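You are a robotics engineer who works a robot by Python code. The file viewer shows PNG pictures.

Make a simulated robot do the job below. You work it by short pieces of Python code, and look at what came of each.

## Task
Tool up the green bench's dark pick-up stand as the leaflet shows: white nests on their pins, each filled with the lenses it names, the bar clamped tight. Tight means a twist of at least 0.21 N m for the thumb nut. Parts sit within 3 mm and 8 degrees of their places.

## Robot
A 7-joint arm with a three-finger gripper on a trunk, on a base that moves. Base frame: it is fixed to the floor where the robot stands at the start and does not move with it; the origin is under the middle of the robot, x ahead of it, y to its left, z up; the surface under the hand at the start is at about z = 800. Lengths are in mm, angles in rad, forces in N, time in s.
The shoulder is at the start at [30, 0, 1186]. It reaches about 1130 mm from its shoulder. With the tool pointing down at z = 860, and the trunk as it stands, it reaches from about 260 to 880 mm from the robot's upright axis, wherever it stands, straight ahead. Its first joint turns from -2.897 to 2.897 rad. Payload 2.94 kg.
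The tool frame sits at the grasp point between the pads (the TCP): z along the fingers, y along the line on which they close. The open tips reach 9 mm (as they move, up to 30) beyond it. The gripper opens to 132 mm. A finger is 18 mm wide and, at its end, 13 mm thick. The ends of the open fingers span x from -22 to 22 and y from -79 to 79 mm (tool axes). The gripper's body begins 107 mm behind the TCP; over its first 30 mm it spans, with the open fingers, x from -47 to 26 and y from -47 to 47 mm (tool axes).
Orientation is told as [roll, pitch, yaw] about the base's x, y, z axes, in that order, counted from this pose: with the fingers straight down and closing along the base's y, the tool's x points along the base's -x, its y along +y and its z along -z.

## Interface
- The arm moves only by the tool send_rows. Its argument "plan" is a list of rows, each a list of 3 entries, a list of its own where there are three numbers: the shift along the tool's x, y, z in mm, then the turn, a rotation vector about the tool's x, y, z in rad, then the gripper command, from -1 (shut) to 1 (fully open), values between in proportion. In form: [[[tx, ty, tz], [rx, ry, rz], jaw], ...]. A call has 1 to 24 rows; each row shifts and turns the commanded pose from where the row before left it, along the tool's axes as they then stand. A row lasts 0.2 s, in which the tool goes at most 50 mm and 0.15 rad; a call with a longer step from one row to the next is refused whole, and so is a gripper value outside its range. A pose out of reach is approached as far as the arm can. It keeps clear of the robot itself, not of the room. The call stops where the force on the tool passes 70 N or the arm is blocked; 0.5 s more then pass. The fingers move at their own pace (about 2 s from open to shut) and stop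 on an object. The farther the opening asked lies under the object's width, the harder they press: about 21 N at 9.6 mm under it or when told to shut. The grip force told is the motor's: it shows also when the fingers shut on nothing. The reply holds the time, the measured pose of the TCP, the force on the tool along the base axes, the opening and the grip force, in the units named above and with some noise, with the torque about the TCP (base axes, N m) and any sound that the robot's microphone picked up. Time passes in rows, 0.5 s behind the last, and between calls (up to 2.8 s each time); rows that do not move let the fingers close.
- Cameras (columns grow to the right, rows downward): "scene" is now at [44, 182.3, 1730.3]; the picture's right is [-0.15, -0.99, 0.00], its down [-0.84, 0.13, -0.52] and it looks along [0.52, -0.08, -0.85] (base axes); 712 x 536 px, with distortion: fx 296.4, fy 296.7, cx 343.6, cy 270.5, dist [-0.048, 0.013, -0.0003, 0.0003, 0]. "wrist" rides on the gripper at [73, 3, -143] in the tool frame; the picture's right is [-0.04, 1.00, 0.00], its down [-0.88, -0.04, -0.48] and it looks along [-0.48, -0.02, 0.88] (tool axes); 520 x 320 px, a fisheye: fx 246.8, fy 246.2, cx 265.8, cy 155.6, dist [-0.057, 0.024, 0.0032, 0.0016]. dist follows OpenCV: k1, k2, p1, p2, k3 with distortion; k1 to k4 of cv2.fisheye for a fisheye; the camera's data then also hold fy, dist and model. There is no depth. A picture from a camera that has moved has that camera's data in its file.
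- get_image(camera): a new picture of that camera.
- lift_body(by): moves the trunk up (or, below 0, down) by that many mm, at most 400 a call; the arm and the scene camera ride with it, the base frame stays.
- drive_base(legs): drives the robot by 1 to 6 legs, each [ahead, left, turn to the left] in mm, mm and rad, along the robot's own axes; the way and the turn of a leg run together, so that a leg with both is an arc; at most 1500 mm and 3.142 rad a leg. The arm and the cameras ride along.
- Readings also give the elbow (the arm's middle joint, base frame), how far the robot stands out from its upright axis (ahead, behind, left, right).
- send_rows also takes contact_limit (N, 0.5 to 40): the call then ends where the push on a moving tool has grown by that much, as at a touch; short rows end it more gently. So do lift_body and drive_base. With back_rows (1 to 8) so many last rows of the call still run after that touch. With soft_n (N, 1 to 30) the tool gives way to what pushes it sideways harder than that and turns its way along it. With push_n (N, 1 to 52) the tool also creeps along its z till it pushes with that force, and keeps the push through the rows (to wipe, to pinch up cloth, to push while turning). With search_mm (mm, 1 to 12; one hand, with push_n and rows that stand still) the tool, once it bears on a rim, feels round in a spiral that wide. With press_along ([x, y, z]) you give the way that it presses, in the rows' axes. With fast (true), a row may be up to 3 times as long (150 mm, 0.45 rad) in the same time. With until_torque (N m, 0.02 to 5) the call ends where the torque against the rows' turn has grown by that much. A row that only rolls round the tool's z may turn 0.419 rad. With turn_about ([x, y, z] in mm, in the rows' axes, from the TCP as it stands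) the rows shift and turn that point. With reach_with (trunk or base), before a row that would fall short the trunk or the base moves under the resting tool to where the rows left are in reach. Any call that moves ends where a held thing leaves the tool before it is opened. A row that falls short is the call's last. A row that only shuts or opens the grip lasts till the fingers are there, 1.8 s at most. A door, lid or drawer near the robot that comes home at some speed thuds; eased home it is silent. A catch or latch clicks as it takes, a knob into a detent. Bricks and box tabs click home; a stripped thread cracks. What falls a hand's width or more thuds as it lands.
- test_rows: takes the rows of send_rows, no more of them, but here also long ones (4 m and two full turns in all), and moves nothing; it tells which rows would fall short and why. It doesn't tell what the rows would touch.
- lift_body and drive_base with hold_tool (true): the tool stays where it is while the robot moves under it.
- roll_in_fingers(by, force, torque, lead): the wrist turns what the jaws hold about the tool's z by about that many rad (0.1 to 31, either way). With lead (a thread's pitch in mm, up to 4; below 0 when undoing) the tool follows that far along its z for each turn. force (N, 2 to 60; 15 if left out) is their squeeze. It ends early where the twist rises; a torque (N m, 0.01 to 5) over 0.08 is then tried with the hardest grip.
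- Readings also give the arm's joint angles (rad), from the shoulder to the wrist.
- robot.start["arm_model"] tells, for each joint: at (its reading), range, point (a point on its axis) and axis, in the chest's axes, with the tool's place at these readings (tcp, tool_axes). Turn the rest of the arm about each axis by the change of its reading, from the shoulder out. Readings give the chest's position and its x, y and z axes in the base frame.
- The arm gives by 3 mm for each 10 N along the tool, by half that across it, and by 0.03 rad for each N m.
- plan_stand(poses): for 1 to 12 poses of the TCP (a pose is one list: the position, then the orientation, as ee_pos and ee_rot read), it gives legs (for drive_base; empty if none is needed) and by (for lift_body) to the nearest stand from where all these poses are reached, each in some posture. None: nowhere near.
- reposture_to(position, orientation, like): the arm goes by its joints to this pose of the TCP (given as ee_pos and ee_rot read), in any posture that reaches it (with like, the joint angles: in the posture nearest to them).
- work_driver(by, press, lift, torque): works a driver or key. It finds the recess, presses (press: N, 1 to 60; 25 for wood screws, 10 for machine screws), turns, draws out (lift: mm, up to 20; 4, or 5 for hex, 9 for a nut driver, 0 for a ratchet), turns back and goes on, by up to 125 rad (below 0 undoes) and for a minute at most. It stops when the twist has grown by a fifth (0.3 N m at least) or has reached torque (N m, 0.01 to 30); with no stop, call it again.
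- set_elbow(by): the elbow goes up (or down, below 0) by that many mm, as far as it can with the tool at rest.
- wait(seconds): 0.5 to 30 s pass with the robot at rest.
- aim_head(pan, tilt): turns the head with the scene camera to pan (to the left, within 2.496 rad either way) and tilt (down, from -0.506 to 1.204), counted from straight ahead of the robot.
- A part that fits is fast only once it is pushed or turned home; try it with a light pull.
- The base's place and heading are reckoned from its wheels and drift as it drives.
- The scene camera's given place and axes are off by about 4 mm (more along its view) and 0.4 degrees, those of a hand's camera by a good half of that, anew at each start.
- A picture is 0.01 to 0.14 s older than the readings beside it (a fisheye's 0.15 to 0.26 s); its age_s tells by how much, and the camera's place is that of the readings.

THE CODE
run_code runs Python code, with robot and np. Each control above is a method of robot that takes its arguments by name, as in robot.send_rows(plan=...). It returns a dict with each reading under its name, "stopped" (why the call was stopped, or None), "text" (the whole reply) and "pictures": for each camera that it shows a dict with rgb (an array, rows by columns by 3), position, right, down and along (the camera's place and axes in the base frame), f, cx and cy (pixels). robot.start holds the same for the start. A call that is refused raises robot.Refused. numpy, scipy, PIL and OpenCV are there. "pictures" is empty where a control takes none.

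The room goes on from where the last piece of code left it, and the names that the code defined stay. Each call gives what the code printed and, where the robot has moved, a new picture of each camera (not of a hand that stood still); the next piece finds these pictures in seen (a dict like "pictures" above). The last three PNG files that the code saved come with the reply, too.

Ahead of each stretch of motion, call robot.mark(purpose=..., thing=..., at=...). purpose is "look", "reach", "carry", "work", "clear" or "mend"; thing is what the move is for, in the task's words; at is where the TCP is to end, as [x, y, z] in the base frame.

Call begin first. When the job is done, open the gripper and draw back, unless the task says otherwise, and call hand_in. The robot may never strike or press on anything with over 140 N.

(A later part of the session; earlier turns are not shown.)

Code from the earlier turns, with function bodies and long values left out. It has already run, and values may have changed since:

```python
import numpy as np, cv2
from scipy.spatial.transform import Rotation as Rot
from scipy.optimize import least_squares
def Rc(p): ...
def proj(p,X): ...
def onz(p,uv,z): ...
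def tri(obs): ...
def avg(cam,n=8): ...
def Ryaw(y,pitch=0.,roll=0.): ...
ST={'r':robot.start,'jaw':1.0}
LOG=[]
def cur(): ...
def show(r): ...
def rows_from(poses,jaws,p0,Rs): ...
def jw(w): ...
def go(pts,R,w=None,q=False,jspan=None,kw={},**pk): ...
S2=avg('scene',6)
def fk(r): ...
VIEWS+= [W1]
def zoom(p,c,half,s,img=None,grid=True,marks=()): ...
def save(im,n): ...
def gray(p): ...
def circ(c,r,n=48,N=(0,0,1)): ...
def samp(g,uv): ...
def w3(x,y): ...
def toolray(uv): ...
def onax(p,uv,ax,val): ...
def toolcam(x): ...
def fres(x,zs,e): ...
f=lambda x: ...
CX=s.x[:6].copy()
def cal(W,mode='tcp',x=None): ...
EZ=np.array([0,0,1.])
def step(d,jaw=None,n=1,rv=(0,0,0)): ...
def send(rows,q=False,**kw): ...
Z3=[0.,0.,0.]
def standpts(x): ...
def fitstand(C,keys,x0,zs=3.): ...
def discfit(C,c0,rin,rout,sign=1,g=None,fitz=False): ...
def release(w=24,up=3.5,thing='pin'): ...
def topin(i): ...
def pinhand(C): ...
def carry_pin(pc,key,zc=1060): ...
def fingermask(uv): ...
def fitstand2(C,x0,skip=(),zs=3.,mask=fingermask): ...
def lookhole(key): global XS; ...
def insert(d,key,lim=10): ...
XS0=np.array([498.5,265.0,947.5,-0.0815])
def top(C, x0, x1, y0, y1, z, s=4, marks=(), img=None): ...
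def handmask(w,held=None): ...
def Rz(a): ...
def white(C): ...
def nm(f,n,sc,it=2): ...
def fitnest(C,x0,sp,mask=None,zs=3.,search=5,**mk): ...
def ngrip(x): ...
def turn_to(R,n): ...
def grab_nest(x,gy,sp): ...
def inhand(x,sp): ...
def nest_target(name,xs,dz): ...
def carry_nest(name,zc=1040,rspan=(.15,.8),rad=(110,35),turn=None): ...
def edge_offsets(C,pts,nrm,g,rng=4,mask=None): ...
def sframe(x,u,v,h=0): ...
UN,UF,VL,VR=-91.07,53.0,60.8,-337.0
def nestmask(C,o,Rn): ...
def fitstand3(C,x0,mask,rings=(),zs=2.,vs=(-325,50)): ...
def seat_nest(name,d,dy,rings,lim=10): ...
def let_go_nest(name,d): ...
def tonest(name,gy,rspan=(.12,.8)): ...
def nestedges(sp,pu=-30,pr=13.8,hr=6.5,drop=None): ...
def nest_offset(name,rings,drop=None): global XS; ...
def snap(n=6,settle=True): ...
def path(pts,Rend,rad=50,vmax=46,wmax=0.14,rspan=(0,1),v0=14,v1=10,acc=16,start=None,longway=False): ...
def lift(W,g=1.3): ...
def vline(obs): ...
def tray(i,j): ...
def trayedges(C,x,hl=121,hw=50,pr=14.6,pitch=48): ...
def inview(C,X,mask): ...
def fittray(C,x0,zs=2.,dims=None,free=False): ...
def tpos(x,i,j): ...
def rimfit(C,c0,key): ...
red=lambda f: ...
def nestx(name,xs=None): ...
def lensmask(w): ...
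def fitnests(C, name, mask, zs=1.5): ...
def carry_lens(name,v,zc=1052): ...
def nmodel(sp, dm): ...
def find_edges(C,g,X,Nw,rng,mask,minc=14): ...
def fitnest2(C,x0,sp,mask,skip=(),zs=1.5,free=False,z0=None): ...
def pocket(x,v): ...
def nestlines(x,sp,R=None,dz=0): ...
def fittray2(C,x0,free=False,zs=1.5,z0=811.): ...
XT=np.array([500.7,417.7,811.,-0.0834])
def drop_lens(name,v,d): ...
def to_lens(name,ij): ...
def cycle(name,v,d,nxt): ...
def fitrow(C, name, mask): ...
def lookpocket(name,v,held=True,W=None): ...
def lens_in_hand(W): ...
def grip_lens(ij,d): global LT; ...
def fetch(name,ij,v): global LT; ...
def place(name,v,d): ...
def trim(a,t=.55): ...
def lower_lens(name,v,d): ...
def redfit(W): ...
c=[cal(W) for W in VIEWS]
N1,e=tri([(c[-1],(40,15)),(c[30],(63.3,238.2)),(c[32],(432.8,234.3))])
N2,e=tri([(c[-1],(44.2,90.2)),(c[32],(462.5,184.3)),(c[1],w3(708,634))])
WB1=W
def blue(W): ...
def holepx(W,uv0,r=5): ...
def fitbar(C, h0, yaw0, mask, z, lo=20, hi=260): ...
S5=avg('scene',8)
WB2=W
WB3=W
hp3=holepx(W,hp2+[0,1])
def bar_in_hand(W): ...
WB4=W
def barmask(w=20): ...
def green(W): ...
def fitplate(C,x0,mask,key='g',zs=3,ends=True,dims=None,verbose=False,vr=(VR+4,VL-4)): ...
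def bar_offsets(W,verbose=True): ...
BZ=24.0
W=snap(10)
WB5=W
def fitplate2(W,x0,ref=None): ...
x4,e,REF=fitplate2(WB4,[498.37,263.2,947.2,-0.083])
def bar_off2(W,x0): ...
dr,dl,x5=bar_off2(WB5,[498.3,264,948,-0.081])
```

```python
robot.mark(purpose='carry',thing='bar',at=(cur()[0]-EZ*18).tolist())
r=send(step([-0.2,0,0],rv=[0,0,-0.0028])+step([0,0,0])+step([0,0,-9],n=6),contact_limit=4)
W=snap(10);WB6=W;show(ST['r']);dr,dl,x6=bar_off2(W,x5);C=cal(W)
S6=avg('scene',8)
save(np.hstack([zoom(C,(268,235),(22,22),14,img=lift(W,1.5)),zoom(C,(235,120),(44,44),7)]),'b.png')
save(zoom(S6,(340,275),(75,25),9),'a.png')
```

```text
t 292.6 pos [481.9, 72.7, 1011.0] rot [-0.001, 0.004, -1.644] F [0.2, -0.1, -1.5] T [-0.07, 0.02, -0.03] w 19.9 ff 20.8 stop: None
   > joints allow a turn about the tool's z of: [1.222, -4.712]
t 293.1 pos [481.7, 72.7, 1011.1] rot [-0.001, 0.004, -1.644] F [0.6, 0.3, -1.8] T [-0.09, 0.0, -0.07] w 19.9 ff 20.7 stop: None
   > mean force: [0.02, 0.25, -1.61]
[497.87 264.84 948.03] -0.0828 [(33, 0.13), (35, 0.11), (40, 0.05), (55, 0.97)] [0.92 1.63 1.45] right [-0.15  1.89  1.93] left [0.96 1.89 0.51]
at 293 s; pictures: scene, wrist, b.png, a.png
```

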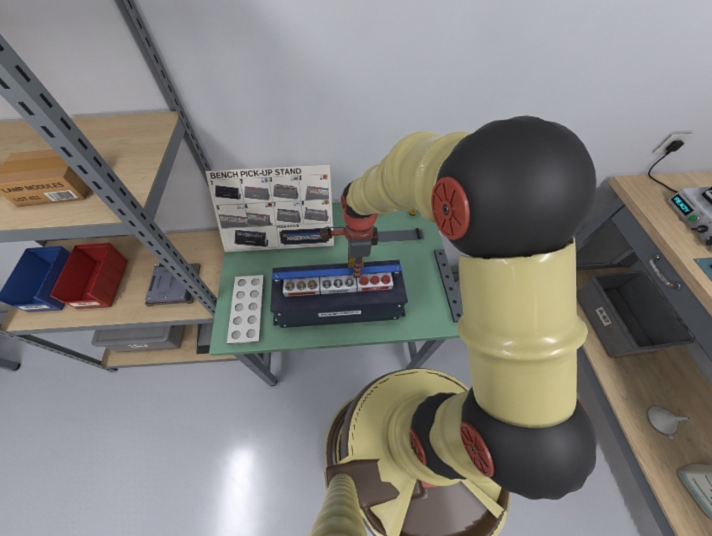

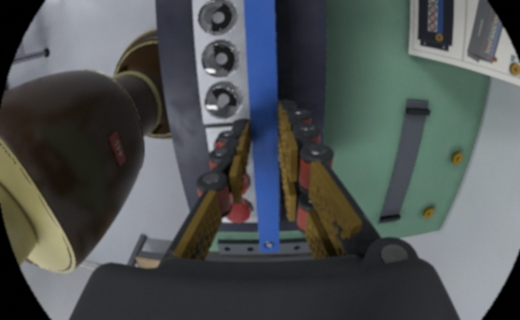

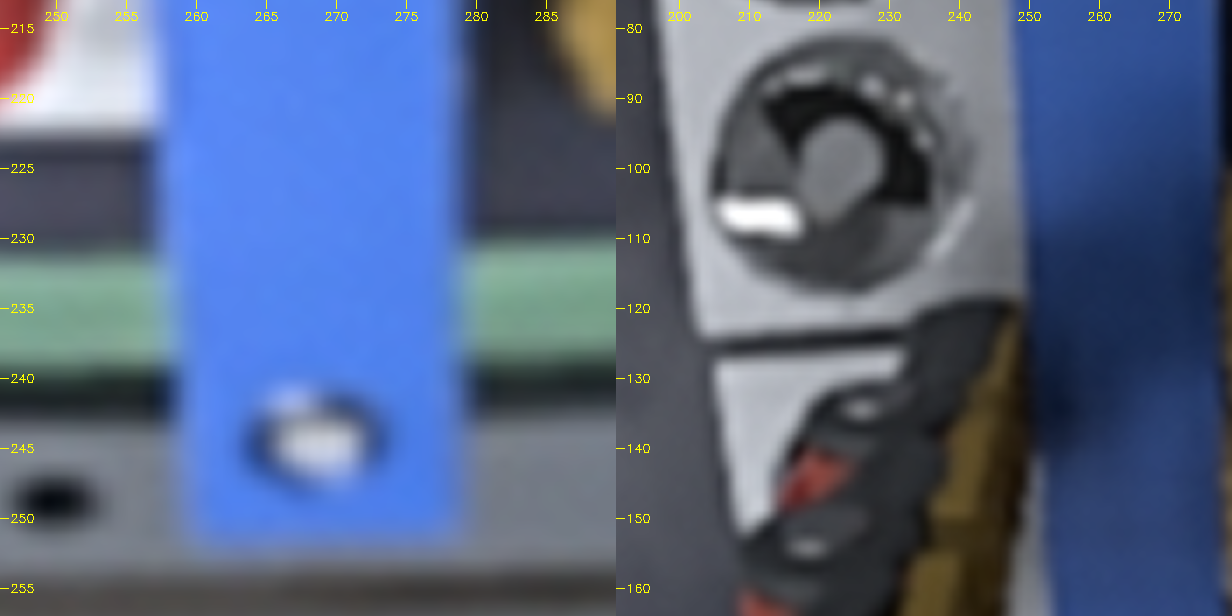

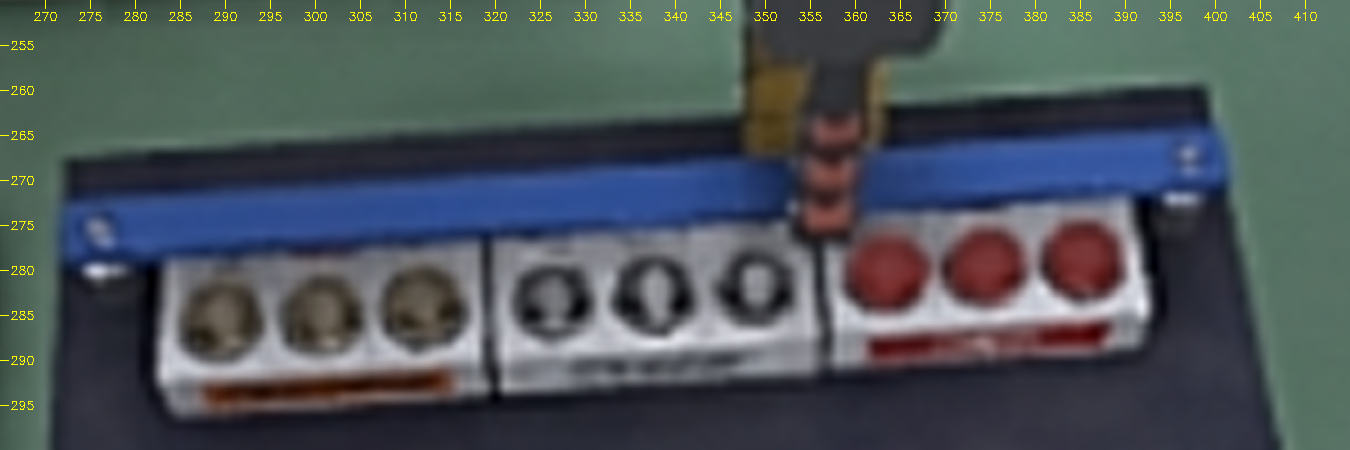

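```python
r=send(step([0,0.3,-1.5])+step([0,0,-9],n=6),contact_limit=3)
W=snap(10);WB7=W;show(ST['r']);dr,dl,x7=bar_off2(W,x6);C=cal(W)
S7=avg('scene',8)
save(np.hstack([zoom(C,(268,235),(22,22),14,img=lift(W,1.5)),zoom(C,(235,120),(44,44),7)]),'b.png')
save(zoom(S7,(340,275),(75,25),9),'a.png')
```

```text
t 295.2 pos [483.5, 73.0, 1003.5] rot [0.0, 0.001, -1.642] F [-0.1, 0.8, -1.4] T [0.16, -0.03, -0.01] w 19.9 ff 20.6 stop: stopped in row 7: the force on the tool changed by as much as was asked; the commanded pose now lies on the row's line, as far along as the tool got
   > joints allow a turn about the tool's z of: [1.047, -4.712]
   > stopped in row 7: the force on the tool changed by as much as was asked; the commanded pose now lies on the row's line, as far along as the tool got
t 295.7 pos [483.5, 73.1, 1003.5] rot [0.0, 0.001, -1.642] F [-0.2, 0.8, -1.5] T [-0.14, 0.01, -0.06] w 19.9 ff 20.8 stop: None
   > mean force: [0.16, 0.55, -1.23]
[499.53 264.7  947.89] -0.0832 [(33, 0.09), (40, 0.13), (40, 0.08), (56, 0.96)] [-0.21  0.51  0.18] right [-0.75  3.51  9.02] left [1.41 3.51 8.66]
at 296 s; pictures: scene, wrist, b.png, a.png
```

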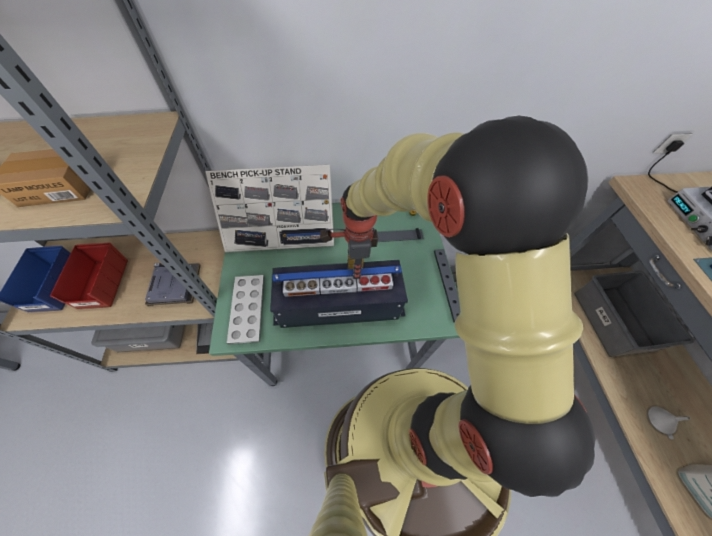

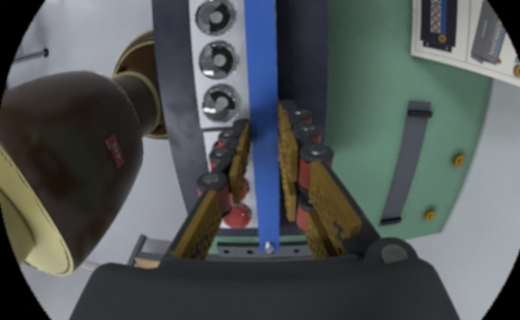

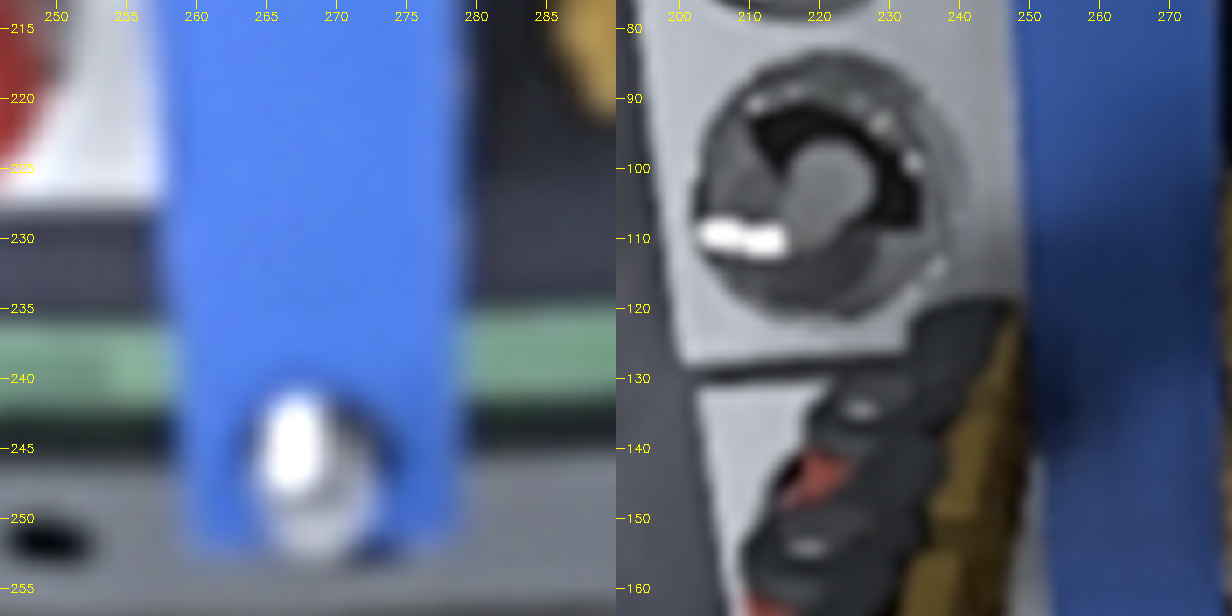

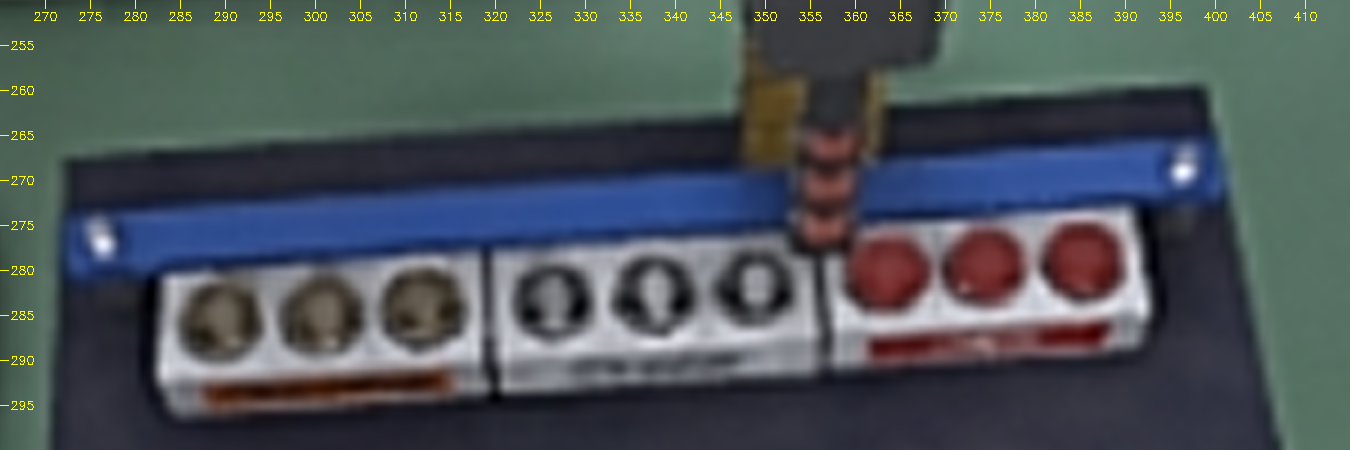

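```python
def yellow(W): f=W['f32'];return f[...,0]-f[...,2]*.6-f[...,1]*.3
def nutfit(C,c0,mask,r0=15.,fixr=False):
    g=-yellow(C);c1=np.array(c0,float);r_=r0;a=np.linspace(0,2*np.pi,60,endpoint=False);dirs=np.c_[np.cos(a),np.sin(a),0*a]
    b=min((samp(g,proj(C,c1+[i,j,0]+dirs*(r0-1.5))).mean()-samp(g,proj(C,c1+[i,j,0]+dirs*(r0+1.5))).mean(),i,j) for i in range(-7,8) for j in range(-7,8));c1+=[b[1],b[2],0]
    for rng in(2.5,1.6):
        uv,ok=find_edges(C,g,c1+dirs*r_,dirs,rng,mask,minc=8);X=onz(C,uv[ok],c1[2])
        s=least_squares(lambda y:np.r_[(np.hypot(X[:,0]-y[0],X[:,1]-y[1])-y[2])/.2,(y[2]-r0)/(.02 if fixr else 5)],[c1[0],c1[1],r_],loss='soft_l1');c1[:2]=s.x[:2];r_=s.x[2]
    return c1,r_,np.median(np.abs(s.fun))*.2,ok.sum()
NUT=[]
for n0 in(N1,N2):
    obs=[]
    for Wq in(WB1,WB2,WB3,WB7,VIEWS[30],VIEWS[89]):
        Cq=cal(Wq)
        if not inview(Cq,np.array([n0]),handmask(Wq['width']))[0]: continue
        q=nutfit(Cq,[n0[0],n0[1],812],handmask(Wq['width']));print(q);obs.append((Cq,proj(Cq,q[0])))
    X,e=tri(obs);print('->',X,e);NUT.append(X)
for X in NUT:
    for yaw in(-0.08,1.49):
        t=np.array([X[0],X[1],835.]);ps=[(cur()[0]+EZ*50,cur()[1]),(t+EZ*200,Ryaw((yaw-1.64)/2)),(t+EZ*50,Ryaw(yaw)),(t,Ryaw(yaw))]
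        print(yaw,robot.test_rows(plan=rows_from(ps,[0]*4,*cur()))['text'])
Cq=cal(WB3);save(np.hstack([zoom(Cq,proj(Cq,X),24,12,img=lift(WB3,1.4),marks=[proj(Cq,circ([X[0],X[1],z],15)) for z in(X[2],800)]) for X in NUT]),'a.png')
```

```text
(array([ 829.72, -237.86,  812.  ]), np.float64(14.906989841009485), np.float64(0.10357433528133164), np.int64(37))
(array([ 831.89, -237.83,  812.  ]), np.float64(14.902471591971304), np.float64(0.09167979908487656), np.int64(35))
(array([ 830.73, -238.27,  812.  ]), np.float64(14.9780107821313), np.float64(0.09260020401691804), np.int64(44))
(array([ 830.88, -237.28,  812.  ]), np.float64(15.249452384437207), np.float64(0.4658698613093506), np.int64(54))
(array([ 834.07, -240.54,  812.  ]), np.float64(15.346065551402924), np.float64(0.3502406057655225), np.int64(48))
-> [ 829.53 -236.03  814.25] [array([ 0.7, -0.3]), array([-1. ,  0.2]), array([ 0.1, -0.3]), array([0.1, 0.3]), array([ 0.2, -0.2])]
(array([868.77, -95.13, 812.  ]), np.float64(14.96702363110881), np.float64(0.10762295788557985), np.int64(60))
(array([871.25, -94.44, 812.  ]), np.float64(14.942084950746741), np.float64(0.08216805442894248), np.int64(60))
(array([870.16, -94.91, 812.  ]), np.float64(14.932270846271273), np.float64(0.07084438497771828), np.int64(60))
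(array([868.51, -94.11, 812.  ]), np.float64(15.6069598728648), np.float64(0.6131651032287113), np.int64(60))
(array([867.4 , -93.97, 812.  ]), np.float64(15.641275351937967), np.float64(0.6514965944823636), np.int64(60))
-> [870.57 -94.76 810.57] [array([ 0.7, -0.3]), array([-1.5,  0.1]), array([-0.6, -0.3]), array([ 0.2, -0.2]), array([-0.5, -0.2])]
-0.08 every row is in reach
1.49 every row is in reach
-0.08 every row is in reach
1.49 every row is in reach
at 296 s; pictures: scene, wrist, a.png
```

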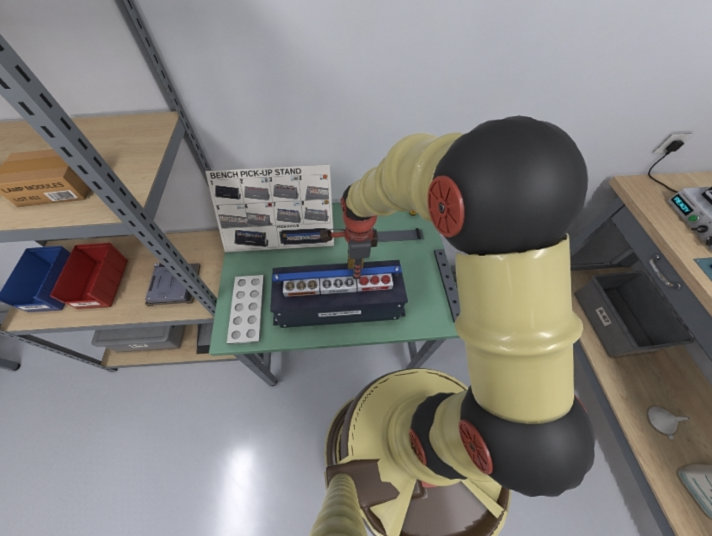

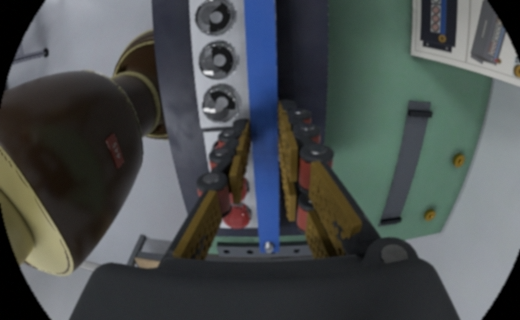

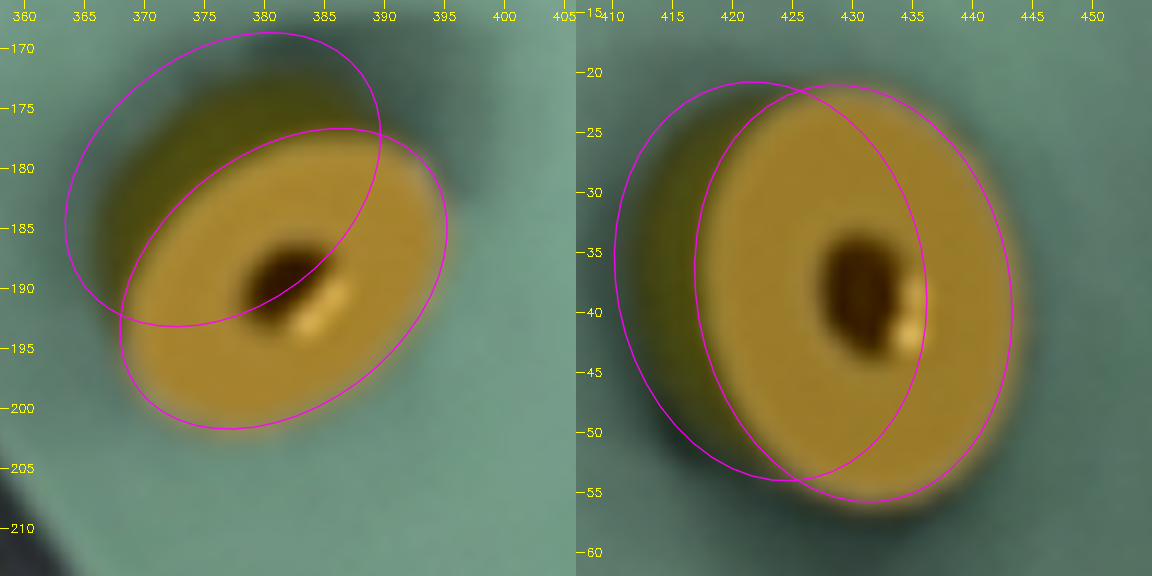

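```python
save(np.hstack([zoom(S2,(515,270),30,10),zoom(S5,(400,200),30,10)]),'a.png')
save(np.hstack([zoom(VIEWS[2],(110,180),40,7),zoom(WB1,(440,120),40,7)]),'b.png')
Cq=cal(WB1);print('bench back edge',onz(Cq,[(444.5,40),(440,100),(428,160)],799.5))
```

```text
bench back edge [[ 933.36  -94.19  799.5 ]
 [ 930.92 -166.01  799.5 ]
 [ 926.53 -246.78  799.5 ]]
at 296 s; pictures: a.png, b.png
```

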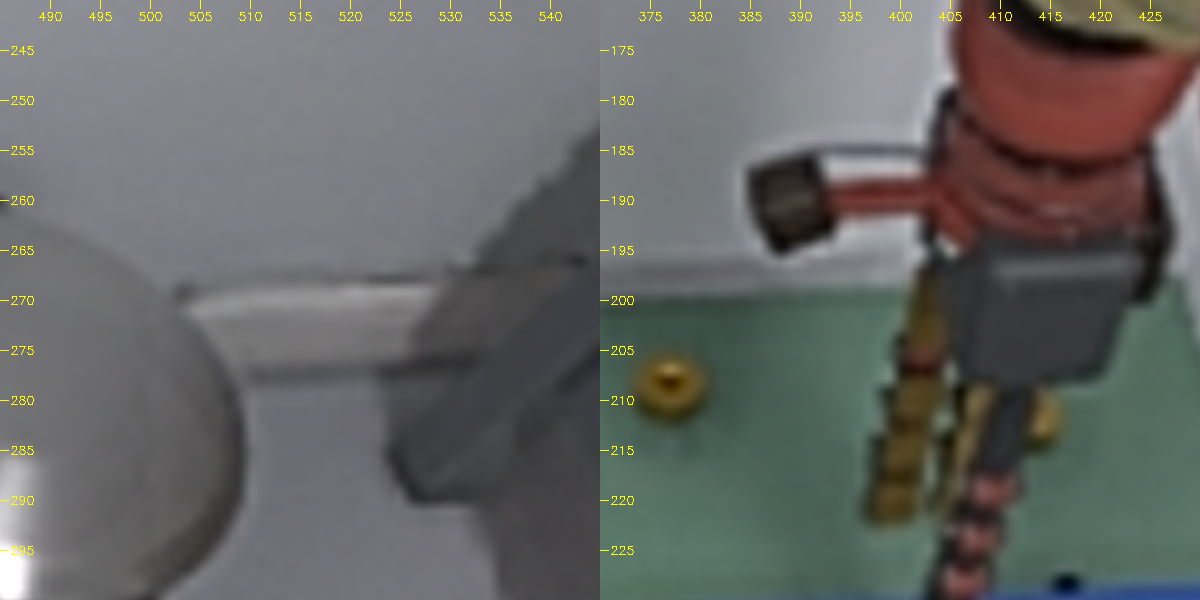

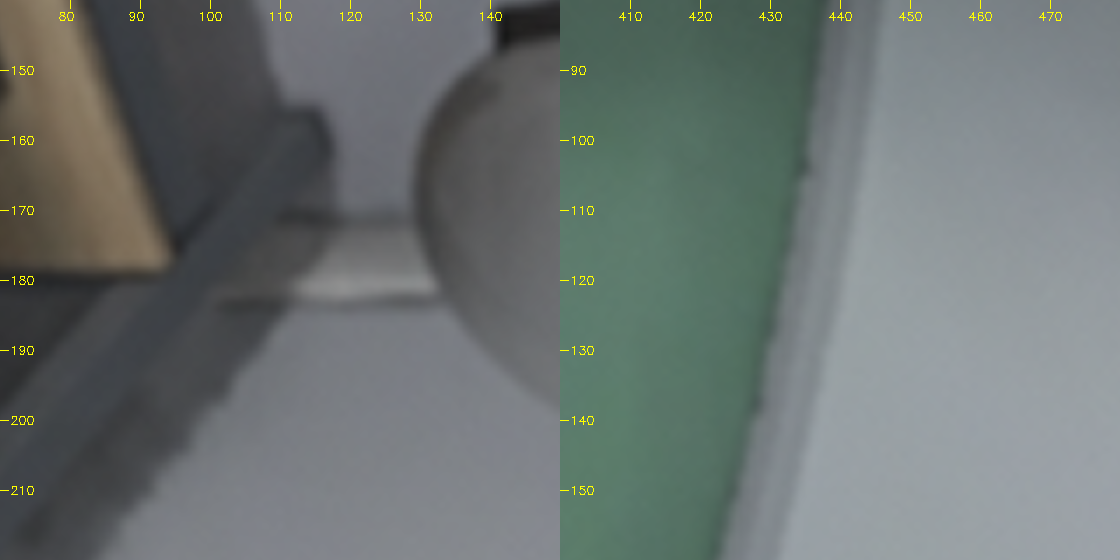

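```python
a=onz(S2,(515,277.3),0);b=onz(c[2],(122,171.5),0);print(a,b)
for q in(a,b): print('wall foot at y=-95:',q[0]+(-95-q[1])*0.0835,' at y=-237:',q[0]+(-237-q[1])*0.0835)
print('bench edge',onz(Cq,[(436.8,90),(432,120),(424.5,150)],799.5))
```

```text
[  859.45 -1136.92     0.  ] [  843.04 -1168.19     0.  ]
wall foot at y=-95: 946.4549600993278  at y=-237: 934.5979600993278
wall foot at y=-95: 932.6541116542509  at y=-237: 920.7971116542509
bench edge [[ 924.05 -153.74  799.5 ]
 [ 921.43 -191.03  799.5 ]
 [ 916.8  -231.07  799.5 ]]
at 296 s; pictures: none, as the robot has not moved
```

```python
robot.mark(purpose='clear',thing='bar',at=(cur()[0]+EZ*30).tolist())
r=send([[Z3,Z3,jw(24.5)]]+step([0,0,0]))
NUTP=[np.array([830.5,-238.,811.8]),np.array([870.,-94.8,811.8])]
NT=np.array([-0.6,0.4,0.])
def to_nut(i,yaw=-0.08,rspan=(.1,.8),**kw):
    p=cur()[0];R=Ryaw(yaw);t=NUTP[i]-R@NT+EZ*(23+27)
    robot.mark(purpose='reach',thing='thumb nut',at=(t-EZ*27).tolist())
    r=go([[p[0],p[1],1052],[t[0]-40,t[1],1000],[t[0],t[1],920],t],R,w=44,jspan=.25,rad=[25,120,40],rspan=rspan,v0=7,v1=6,acc=14,**kw)
    W=snap(8);C=cal(W);m=handmask(W['width'])
    for z in(809,812,815): print(nutfit(C,[NUTP[i][0],NUTP[i][1],z],m))
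    q=nutfit(C,NUTP[i],m);save(zoom(C,(265,125),(45,35),12,img=lift(W,1.3),marks=[proj(C,circ(q[0],q[1]))]),'a.png');return W
WN=to_nut(0)
S8=avg('scene',8);save(zoom(S8,(340,275),(75,25),9),'b.png')
```

```text
t 297.1 pos [482.9, 73.2, 1002.7] rot [-0.002, -0.001, -1.643] F [0.7, -0.5, 2.4] T [-0.09, 0.03, -0.08] w 19.9 ff 20.9 stop: None
   > mean force: [0.21, -0.54, 0.73]
   > joints allow a turn about the tool's z of: [1.047, -4.712]
t 302.1 pos [828.4, -237.3, 862.9] rot [0.005, -0.004, -0.08] F [-0.6, 0.1, 0.7] T [-0.02, 0.01, 0.02] w 43.7 ff 0.1 stop: None
   > joints allow a turn about the tool's z of: [3.142, -2.793]
(array([ 832.44, -235.06,  809.  ]), np.float64(15.097835017622177), np.float64(0.128118449627177), np.int64(60))
(array([ 831.31, -234.95,  812.  ]), np.float64(14.867645449384714), np.float64(0.12852719024684234), np.int64(60))
(array([ 830.17, -234.84,  815.  ]), np.float64(14.6378197459182), np.float64(0.1291073078321947), np.int64(60))
at 303 s; pictures: scene, wrist, a.png, b.png
```

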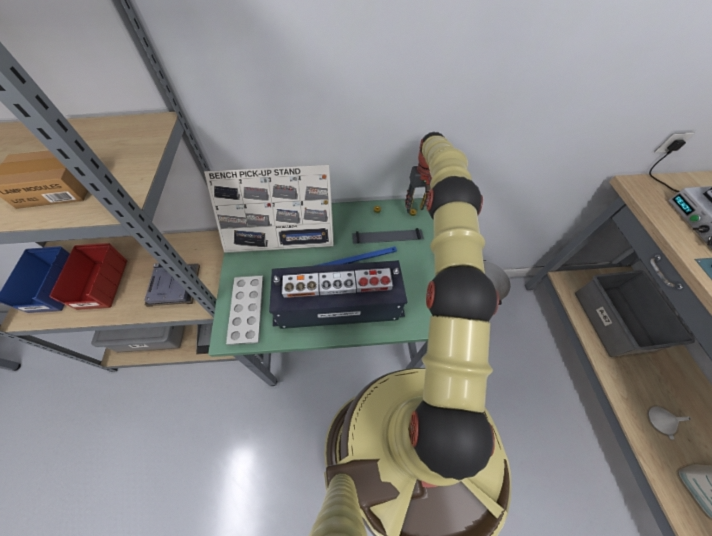

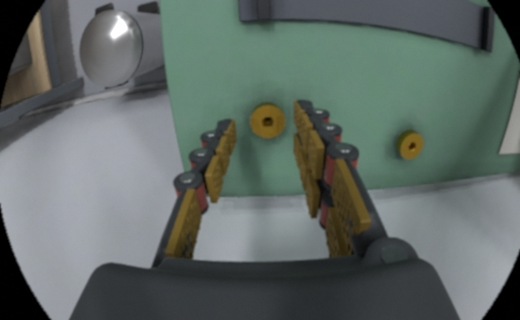

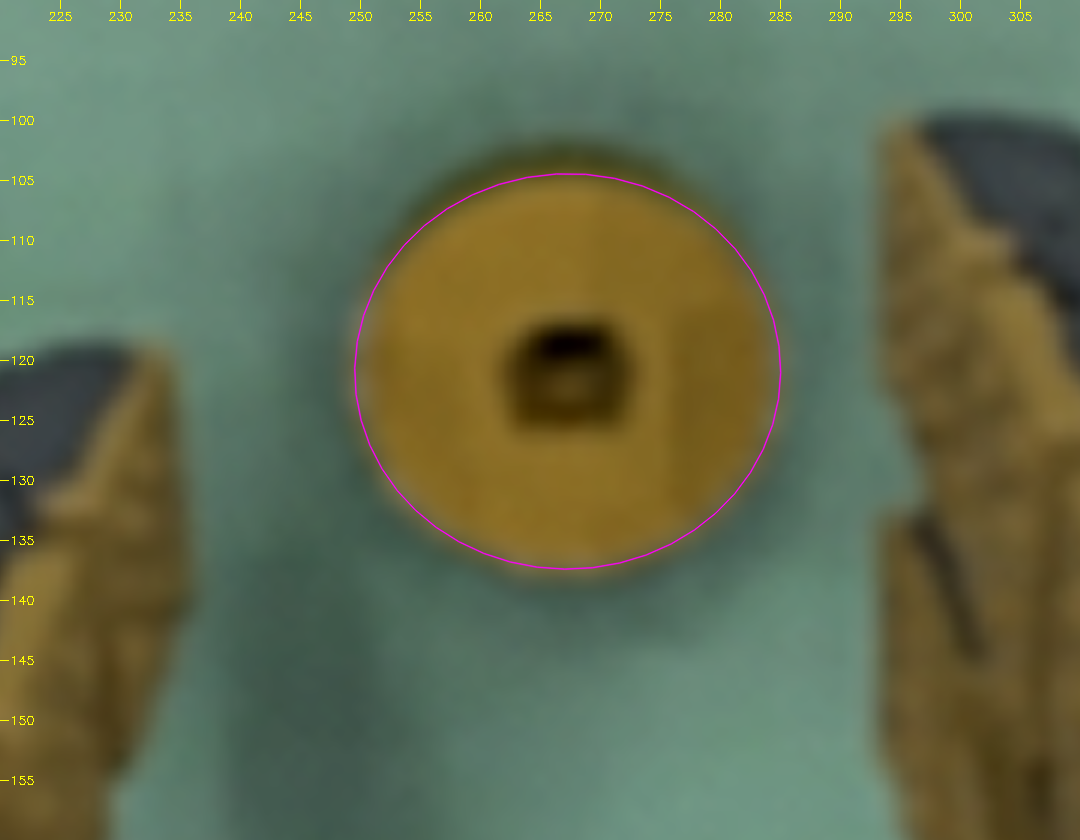

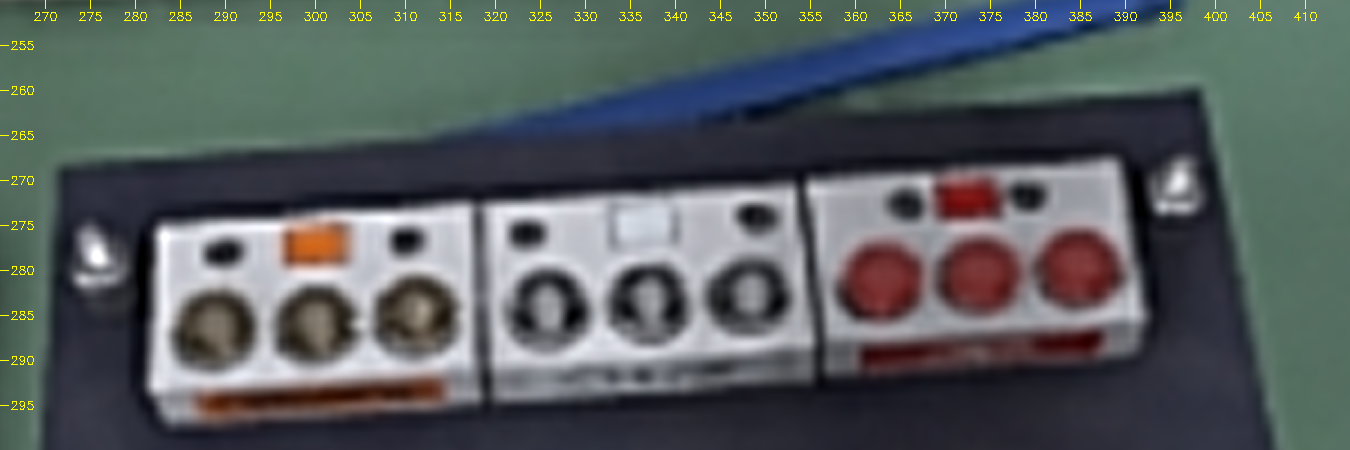

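```python
for L in LOG[-4:]: print(L['text'].replace('\n',' | '));print()
save(zoom(S8,(345,250),(110,65),6),'a.png')
save(np.vstack([zoom(S5,(340,280),(75,22),9),zoom(S8,(340,280),(75,22),9)]),'b.png')
```

```text
time: 295.7 | ee_pos: [483.5, 73.1, 1003.5] | ee_rot: [0.0, 0.001, -1.642] | force: [-0.2, 0.8, -1.5] | mean force: [0.16, 0.55, -1.23] | wrist_torque: [-0.14, 0.01, -0.06] | width: 19.9 | finger_force: 20.8 | joint angles: [-0.155, -0.016, 0.635, 1.838, 0.003, 0.679, 1.796] | elbow: [186.2, 27.4, 1568.3] | trunk travel left (down, up): [-250.0, 290.0] | robot x, y, heading: [3.3, 0.4, 0.005] | stands out: [541.0, 270.0, 276.0, 270.0] | chest position: [4.3, 1.4, 1185.5] | chest axes: [[1.0, 0.0, -0.0038], [0.0, 1.0, -0.0014], [0.0038, 0.0014, 1.0]] | head pan, tilt: [-0.154, 1.018]

time: 297.1 | ee_pos: [482.9, 73.2, 1002.7] | ee_rot: [-0.002, -0.001, -1.643] | force: [0.7, -0.5, 2.4] | mean force: [0.21, -0.54, 0.73] | wrist_torque: [-0.09, 0.03, -0.08] | width: 19.9 | finger_force: 20.9 | joint angles: [-0.159, -0.014, 0.635, 1.838, 0.0, 0.681, 1.803] | elbow: [191.3, 26.7, 1567.4] | joints allow a turn about the tool's z of: [1.047, -4.712] | trunk travel left (down, up): [-250.0, 290.0] | robot x, y, heading: [3.3, 0.4, 0.005] | stands out: [540.0, 270.0, 276.0, 270.0] | chest position: [3.9, 1.3, 1185.5] | chest axes: [[1.0, 0.0, -0.0035], [0.0, 1.0, -0.0014], [0.0035, 0.0014, 1.0]] | head pan, tilt: [-0.154, 1.018]

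time: 302.1 | ee_pos: [828.4, -237.3, 862.9] | ee_rot: [0.005, -0.004, -0.08] | force: [-0.6, 0.1, 0.7] | wrist_torque: [-0.02, 0.01, 0.02] | width: 43.7 | finger_force: 0.1 | joint angles: [0.293, 1.171, 0.209, 0.63, 0.005, 1.122, -0.215] | elbow: [445.2, -124.7, 1274.7] | joints allow a turn about the tool's z of: [3.142, -2.793] | trunk travel left (down, up): [-250.0, 290.0] | robot x, y, heading: [3.3, 0.4, 0.005] | stands out: [884.0, 270.0, 272.0, 292.0] | chest position: [8.1, -1.5, 1185.7] | chest axes: [[1.0, 0.0, -0.007], [0.0, 1.0, 0.0009], [0.007, -0.0009, 1.0]] | head pan, tilt: [-0.154, 1.018]

time: 302.6 | ee_pos: [828.7, -237.4, 862.6] | ee_rot: [0.005, -0.002, -0.08] | force: [-1.1, 0.3, 0.9] | mean force: [0.04, 0.11, 0.11] | wrist_torque: [0.01, 0.01, -0.02] | width: 43.7 | finger_force: 0.1 | joint angles: [0.293, 1.173, 0.208, 0.628, 0.007, 1.124, -0.215] | elbow: [445.2, -124.7, 1274.7] | trunk travel left (down, up): [-250.0, 290.0] | robot x, y, heading: [3.3, 0.4, 0.005] | stands out: [884.0, 270.0, 271.0, 292.0] | chest position: [8.3, -1.6, 1185.7] | chest axes: [[1.0, 0.0, -0.0072], [0.0, 1.0, 0.0011], [0.0072, -0.0011, 1.0]] | head pan, tilt: [-0.154, 1.018]
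at 303 s; pictures: a.png, b.png
```

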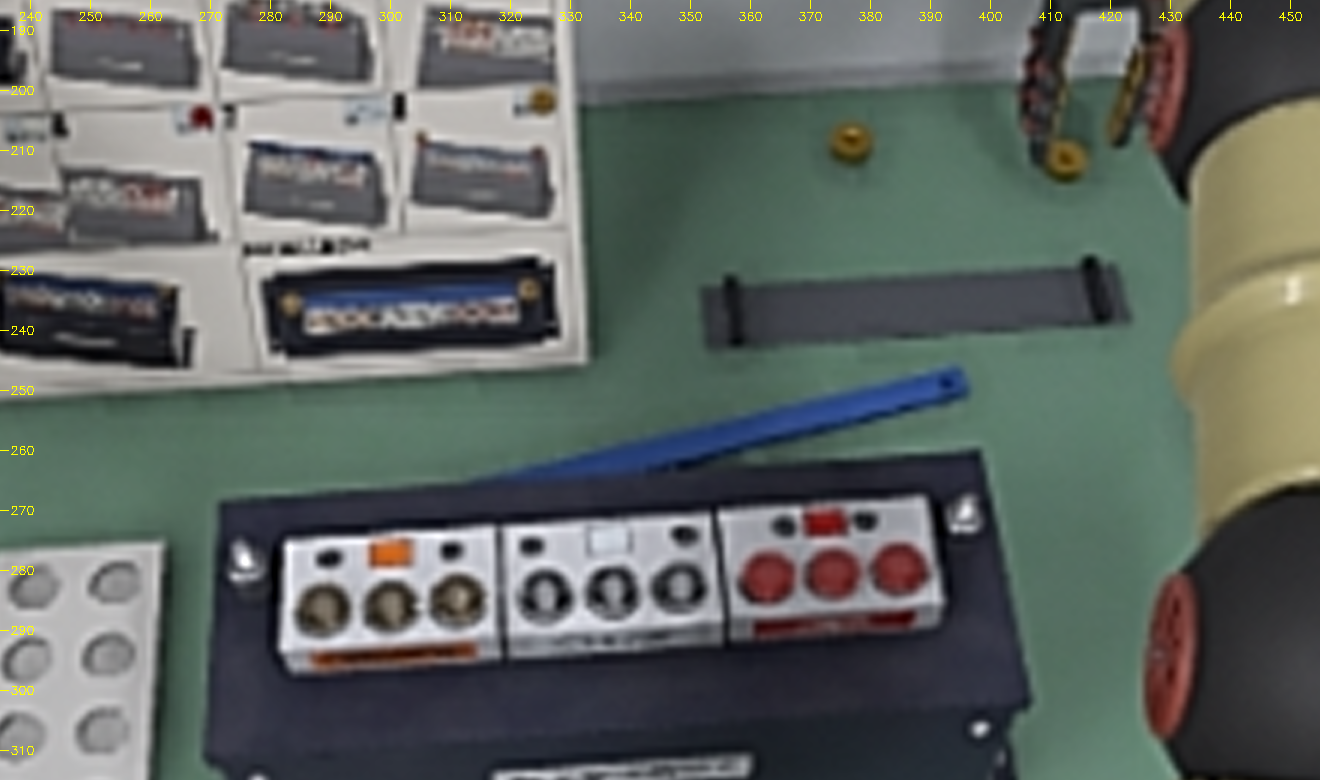

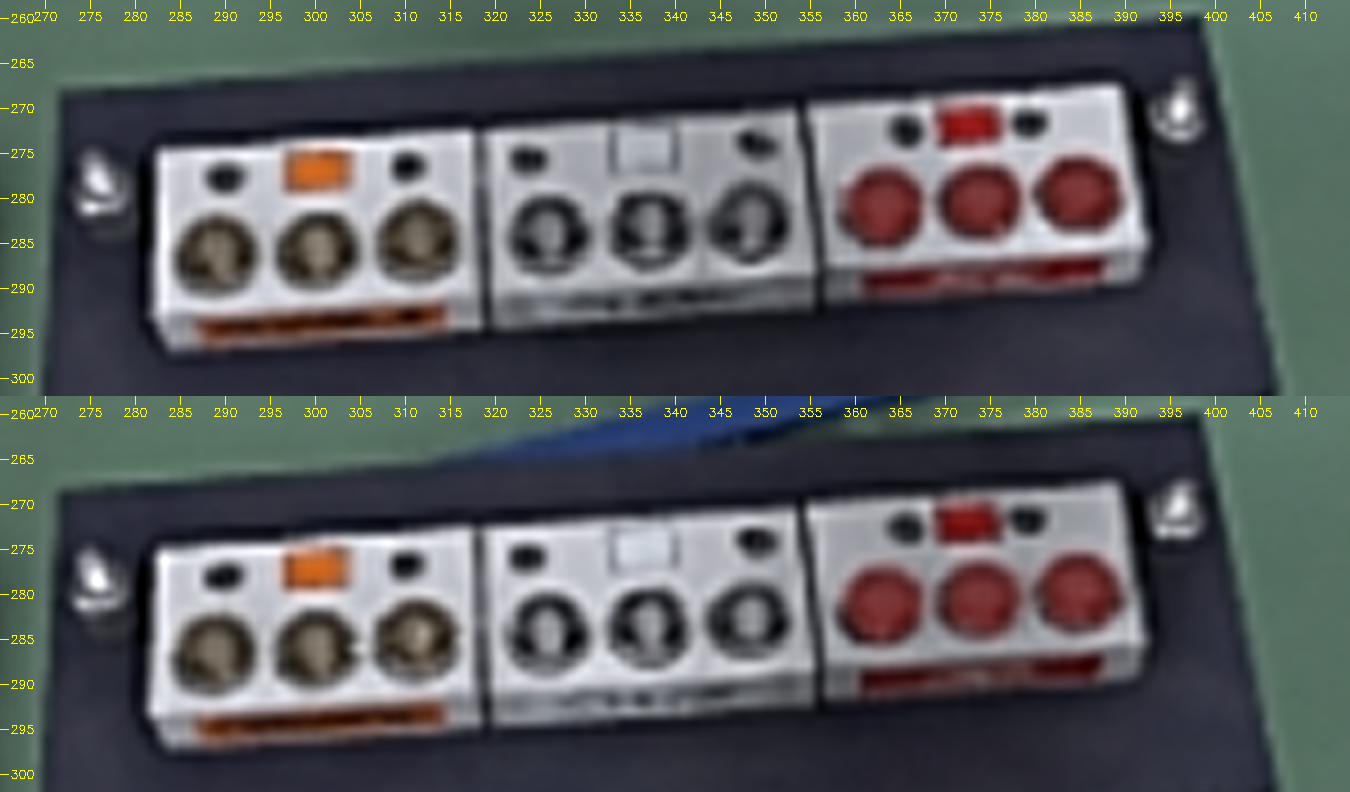

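```python
kn=[((377,207.9),NUTP[1]),((412.6,211.2),[831,-236,811.8]),((289.8,277.8),sframe(XS0,[0],[0],24.8)[0]),((378.7,271.8),sframe(XS0,[0],[-266],24.8)[0]),((271.4,268.5),sframe(XS0,[UF],[VL])[0]),((398.2,260.1),sframe(XS0,[UF],[VR])[0]),((240.3,283),tpos(XT,4,1)),((254,282),tpos(XT,4,0))]
def scam(y):
    q=dict(S8);q['position']=S8['position']+y[:3];q['right'],q['down'],q['along']=(Rot.from_rotvec(y[3:]).as_matrix()@Rc(S8)).T;return q
s=least_squares(lambda y:np.r_[np.concatenate([(proj(scam(y),X)-uv)/.3 for uv,X in kn]),y[:3]/4,y[3:]/.007],np.zeros(6));SC=scam(s.x);print(s.x[:3],s.x[3:]*1000,s.fun[:16]*.3)
hR=onz(SC,(392.9,248.9),806);far=onz(SC,[(393,246.4),(360,254.3),(320,263.8)],806);print(hR,far)
dv=far[2]-far[0];dv/=np.linalg.norm(dv);yb=np.arctan2(-dv[0],dv[1]);print('yaw',yb)
Rs=Rz(XS0[3])
for s_ in(0,124,178,356): q=hR+dv*s_;print(s_,q,'stand u,v',((q-XS0[:3])@Rs)[:2])
save(top(SC,520,780,-260,300,806,2.5),'a.png')
```

```text
[-1.13 -3.22 -0.61] [ 0.85  5.39 -3.67] [-0.16  0.14 -0.29 -0.06 -0.42  0.05  0.42  0.21 -0.05 -0.28  0.15  0.02  0.26 -0.1   0.08  0.05]
[ 662.29 -112.49  806.  ] [[ 673.59 -115.68  806.  ]
 [ 657.41   15.89  806.  ]
 [ 638.95  169.34  806.  ]]
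yaw 0.12096066003162978
0 [ 662.29 -112.49  806.  ] stand u,v [ 193.98 -362.9 ]
124 [647.33  10.61 806.  ] stand u,v [ 169.04 -241.43]
178 [640.81  64.21 806.  ] stand u,v [ 158.18 -188.53]
356 [619.33 240.91 806.  ] stand u,v [122.39 -14.17]
at 303 s; pictures: a.png
```

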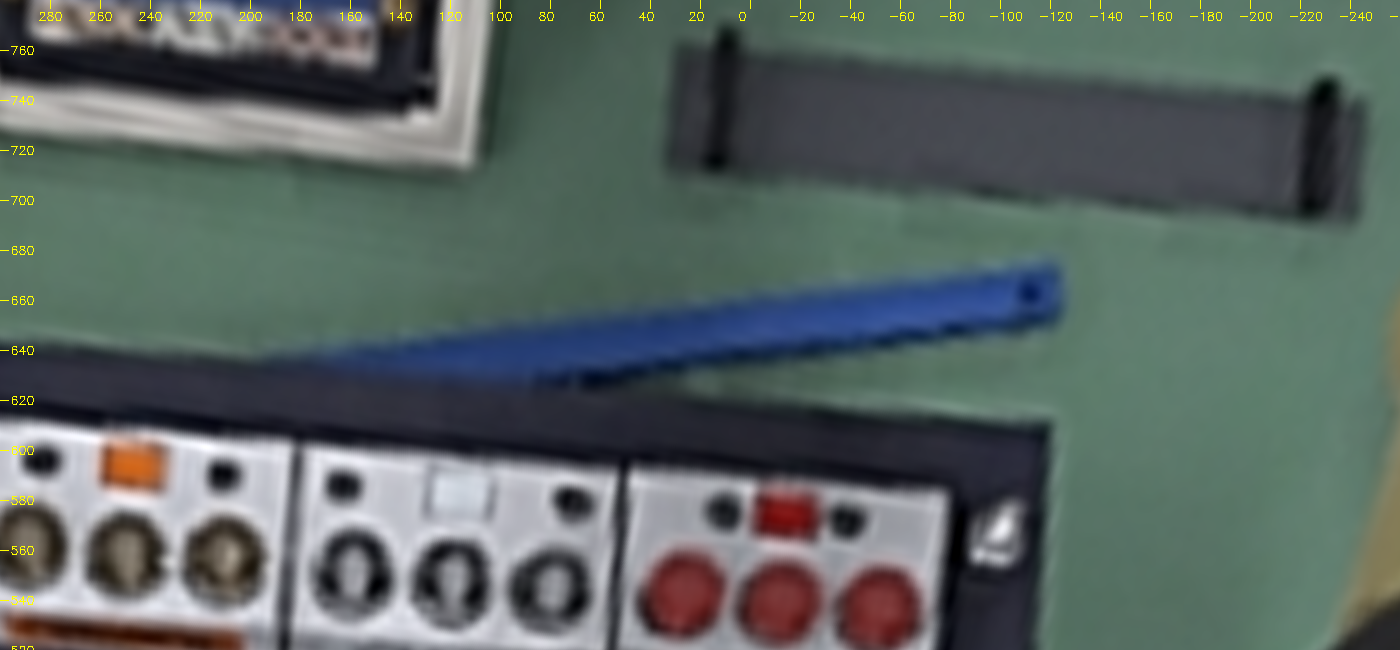

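```python
RB=Ryaw(yb-np.pi/2);t=hR+dv*124+EZ*64;p=cur()[0]
robot.mark(purpose='mend',thing='bar',at=(t-EZ*39).tolist())
r=go([[p[0]-25,p[1]+30,915],[t[0]+10,t[1]-15,915],t],RB,w=36,rad=[40,40],rspan=(.05,.85),v0=10,v1=6,acc=14)
W=snap(8);WB8=W;C=cal(W)
hp=holepx(W,proj(C,hR));print(proj(C,hR),hp)
for z in(804,806,808):
    h=onz(C,hp+[0,.6],z);print(z,fitbar(C,h,yb,handmask(36),z,hi=240))
save(np.hstack([zoom(C,(265,130),(70,128),4),zoom(C,hp,(20,32),16,img=lift(W,1.4))]),'a.png')
```

```text
t 306.5 pos [647.7, 9.0, 870.2] rot [0.001, -0.004, -1.45] F [-0.4, 0.6, 0.2] T [-0.01, -0.03, -0.02] w 35.5 ff 0.1 stop: None
   > joints allow a turn about the tool's z of: [1.396, -4.363]
[269.18 216.59] [268.81 216.5 ]
804 (array([ 662.65, -115.14,  804.  ]), np.float64(0.11589871801482134), np.float64(20.566308848735314), np.float64(0.05608667707959558), np.int64(138))
806 (array([ 662.46, -113.26,  806.  ]), np.float64(0.11589820957156585), np.float64(20.367060735472975), np.float64(0.050760980883104), np.int64(136))
808 (array([ 662.28, -111.39,  808.  ]), np.float64(0.11591802088256144), np.float64(20.169044083791853), np.float64(0.0528195859328946), np.int64(134))
at 307 s; pictures: scene, wrist, a.png
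```

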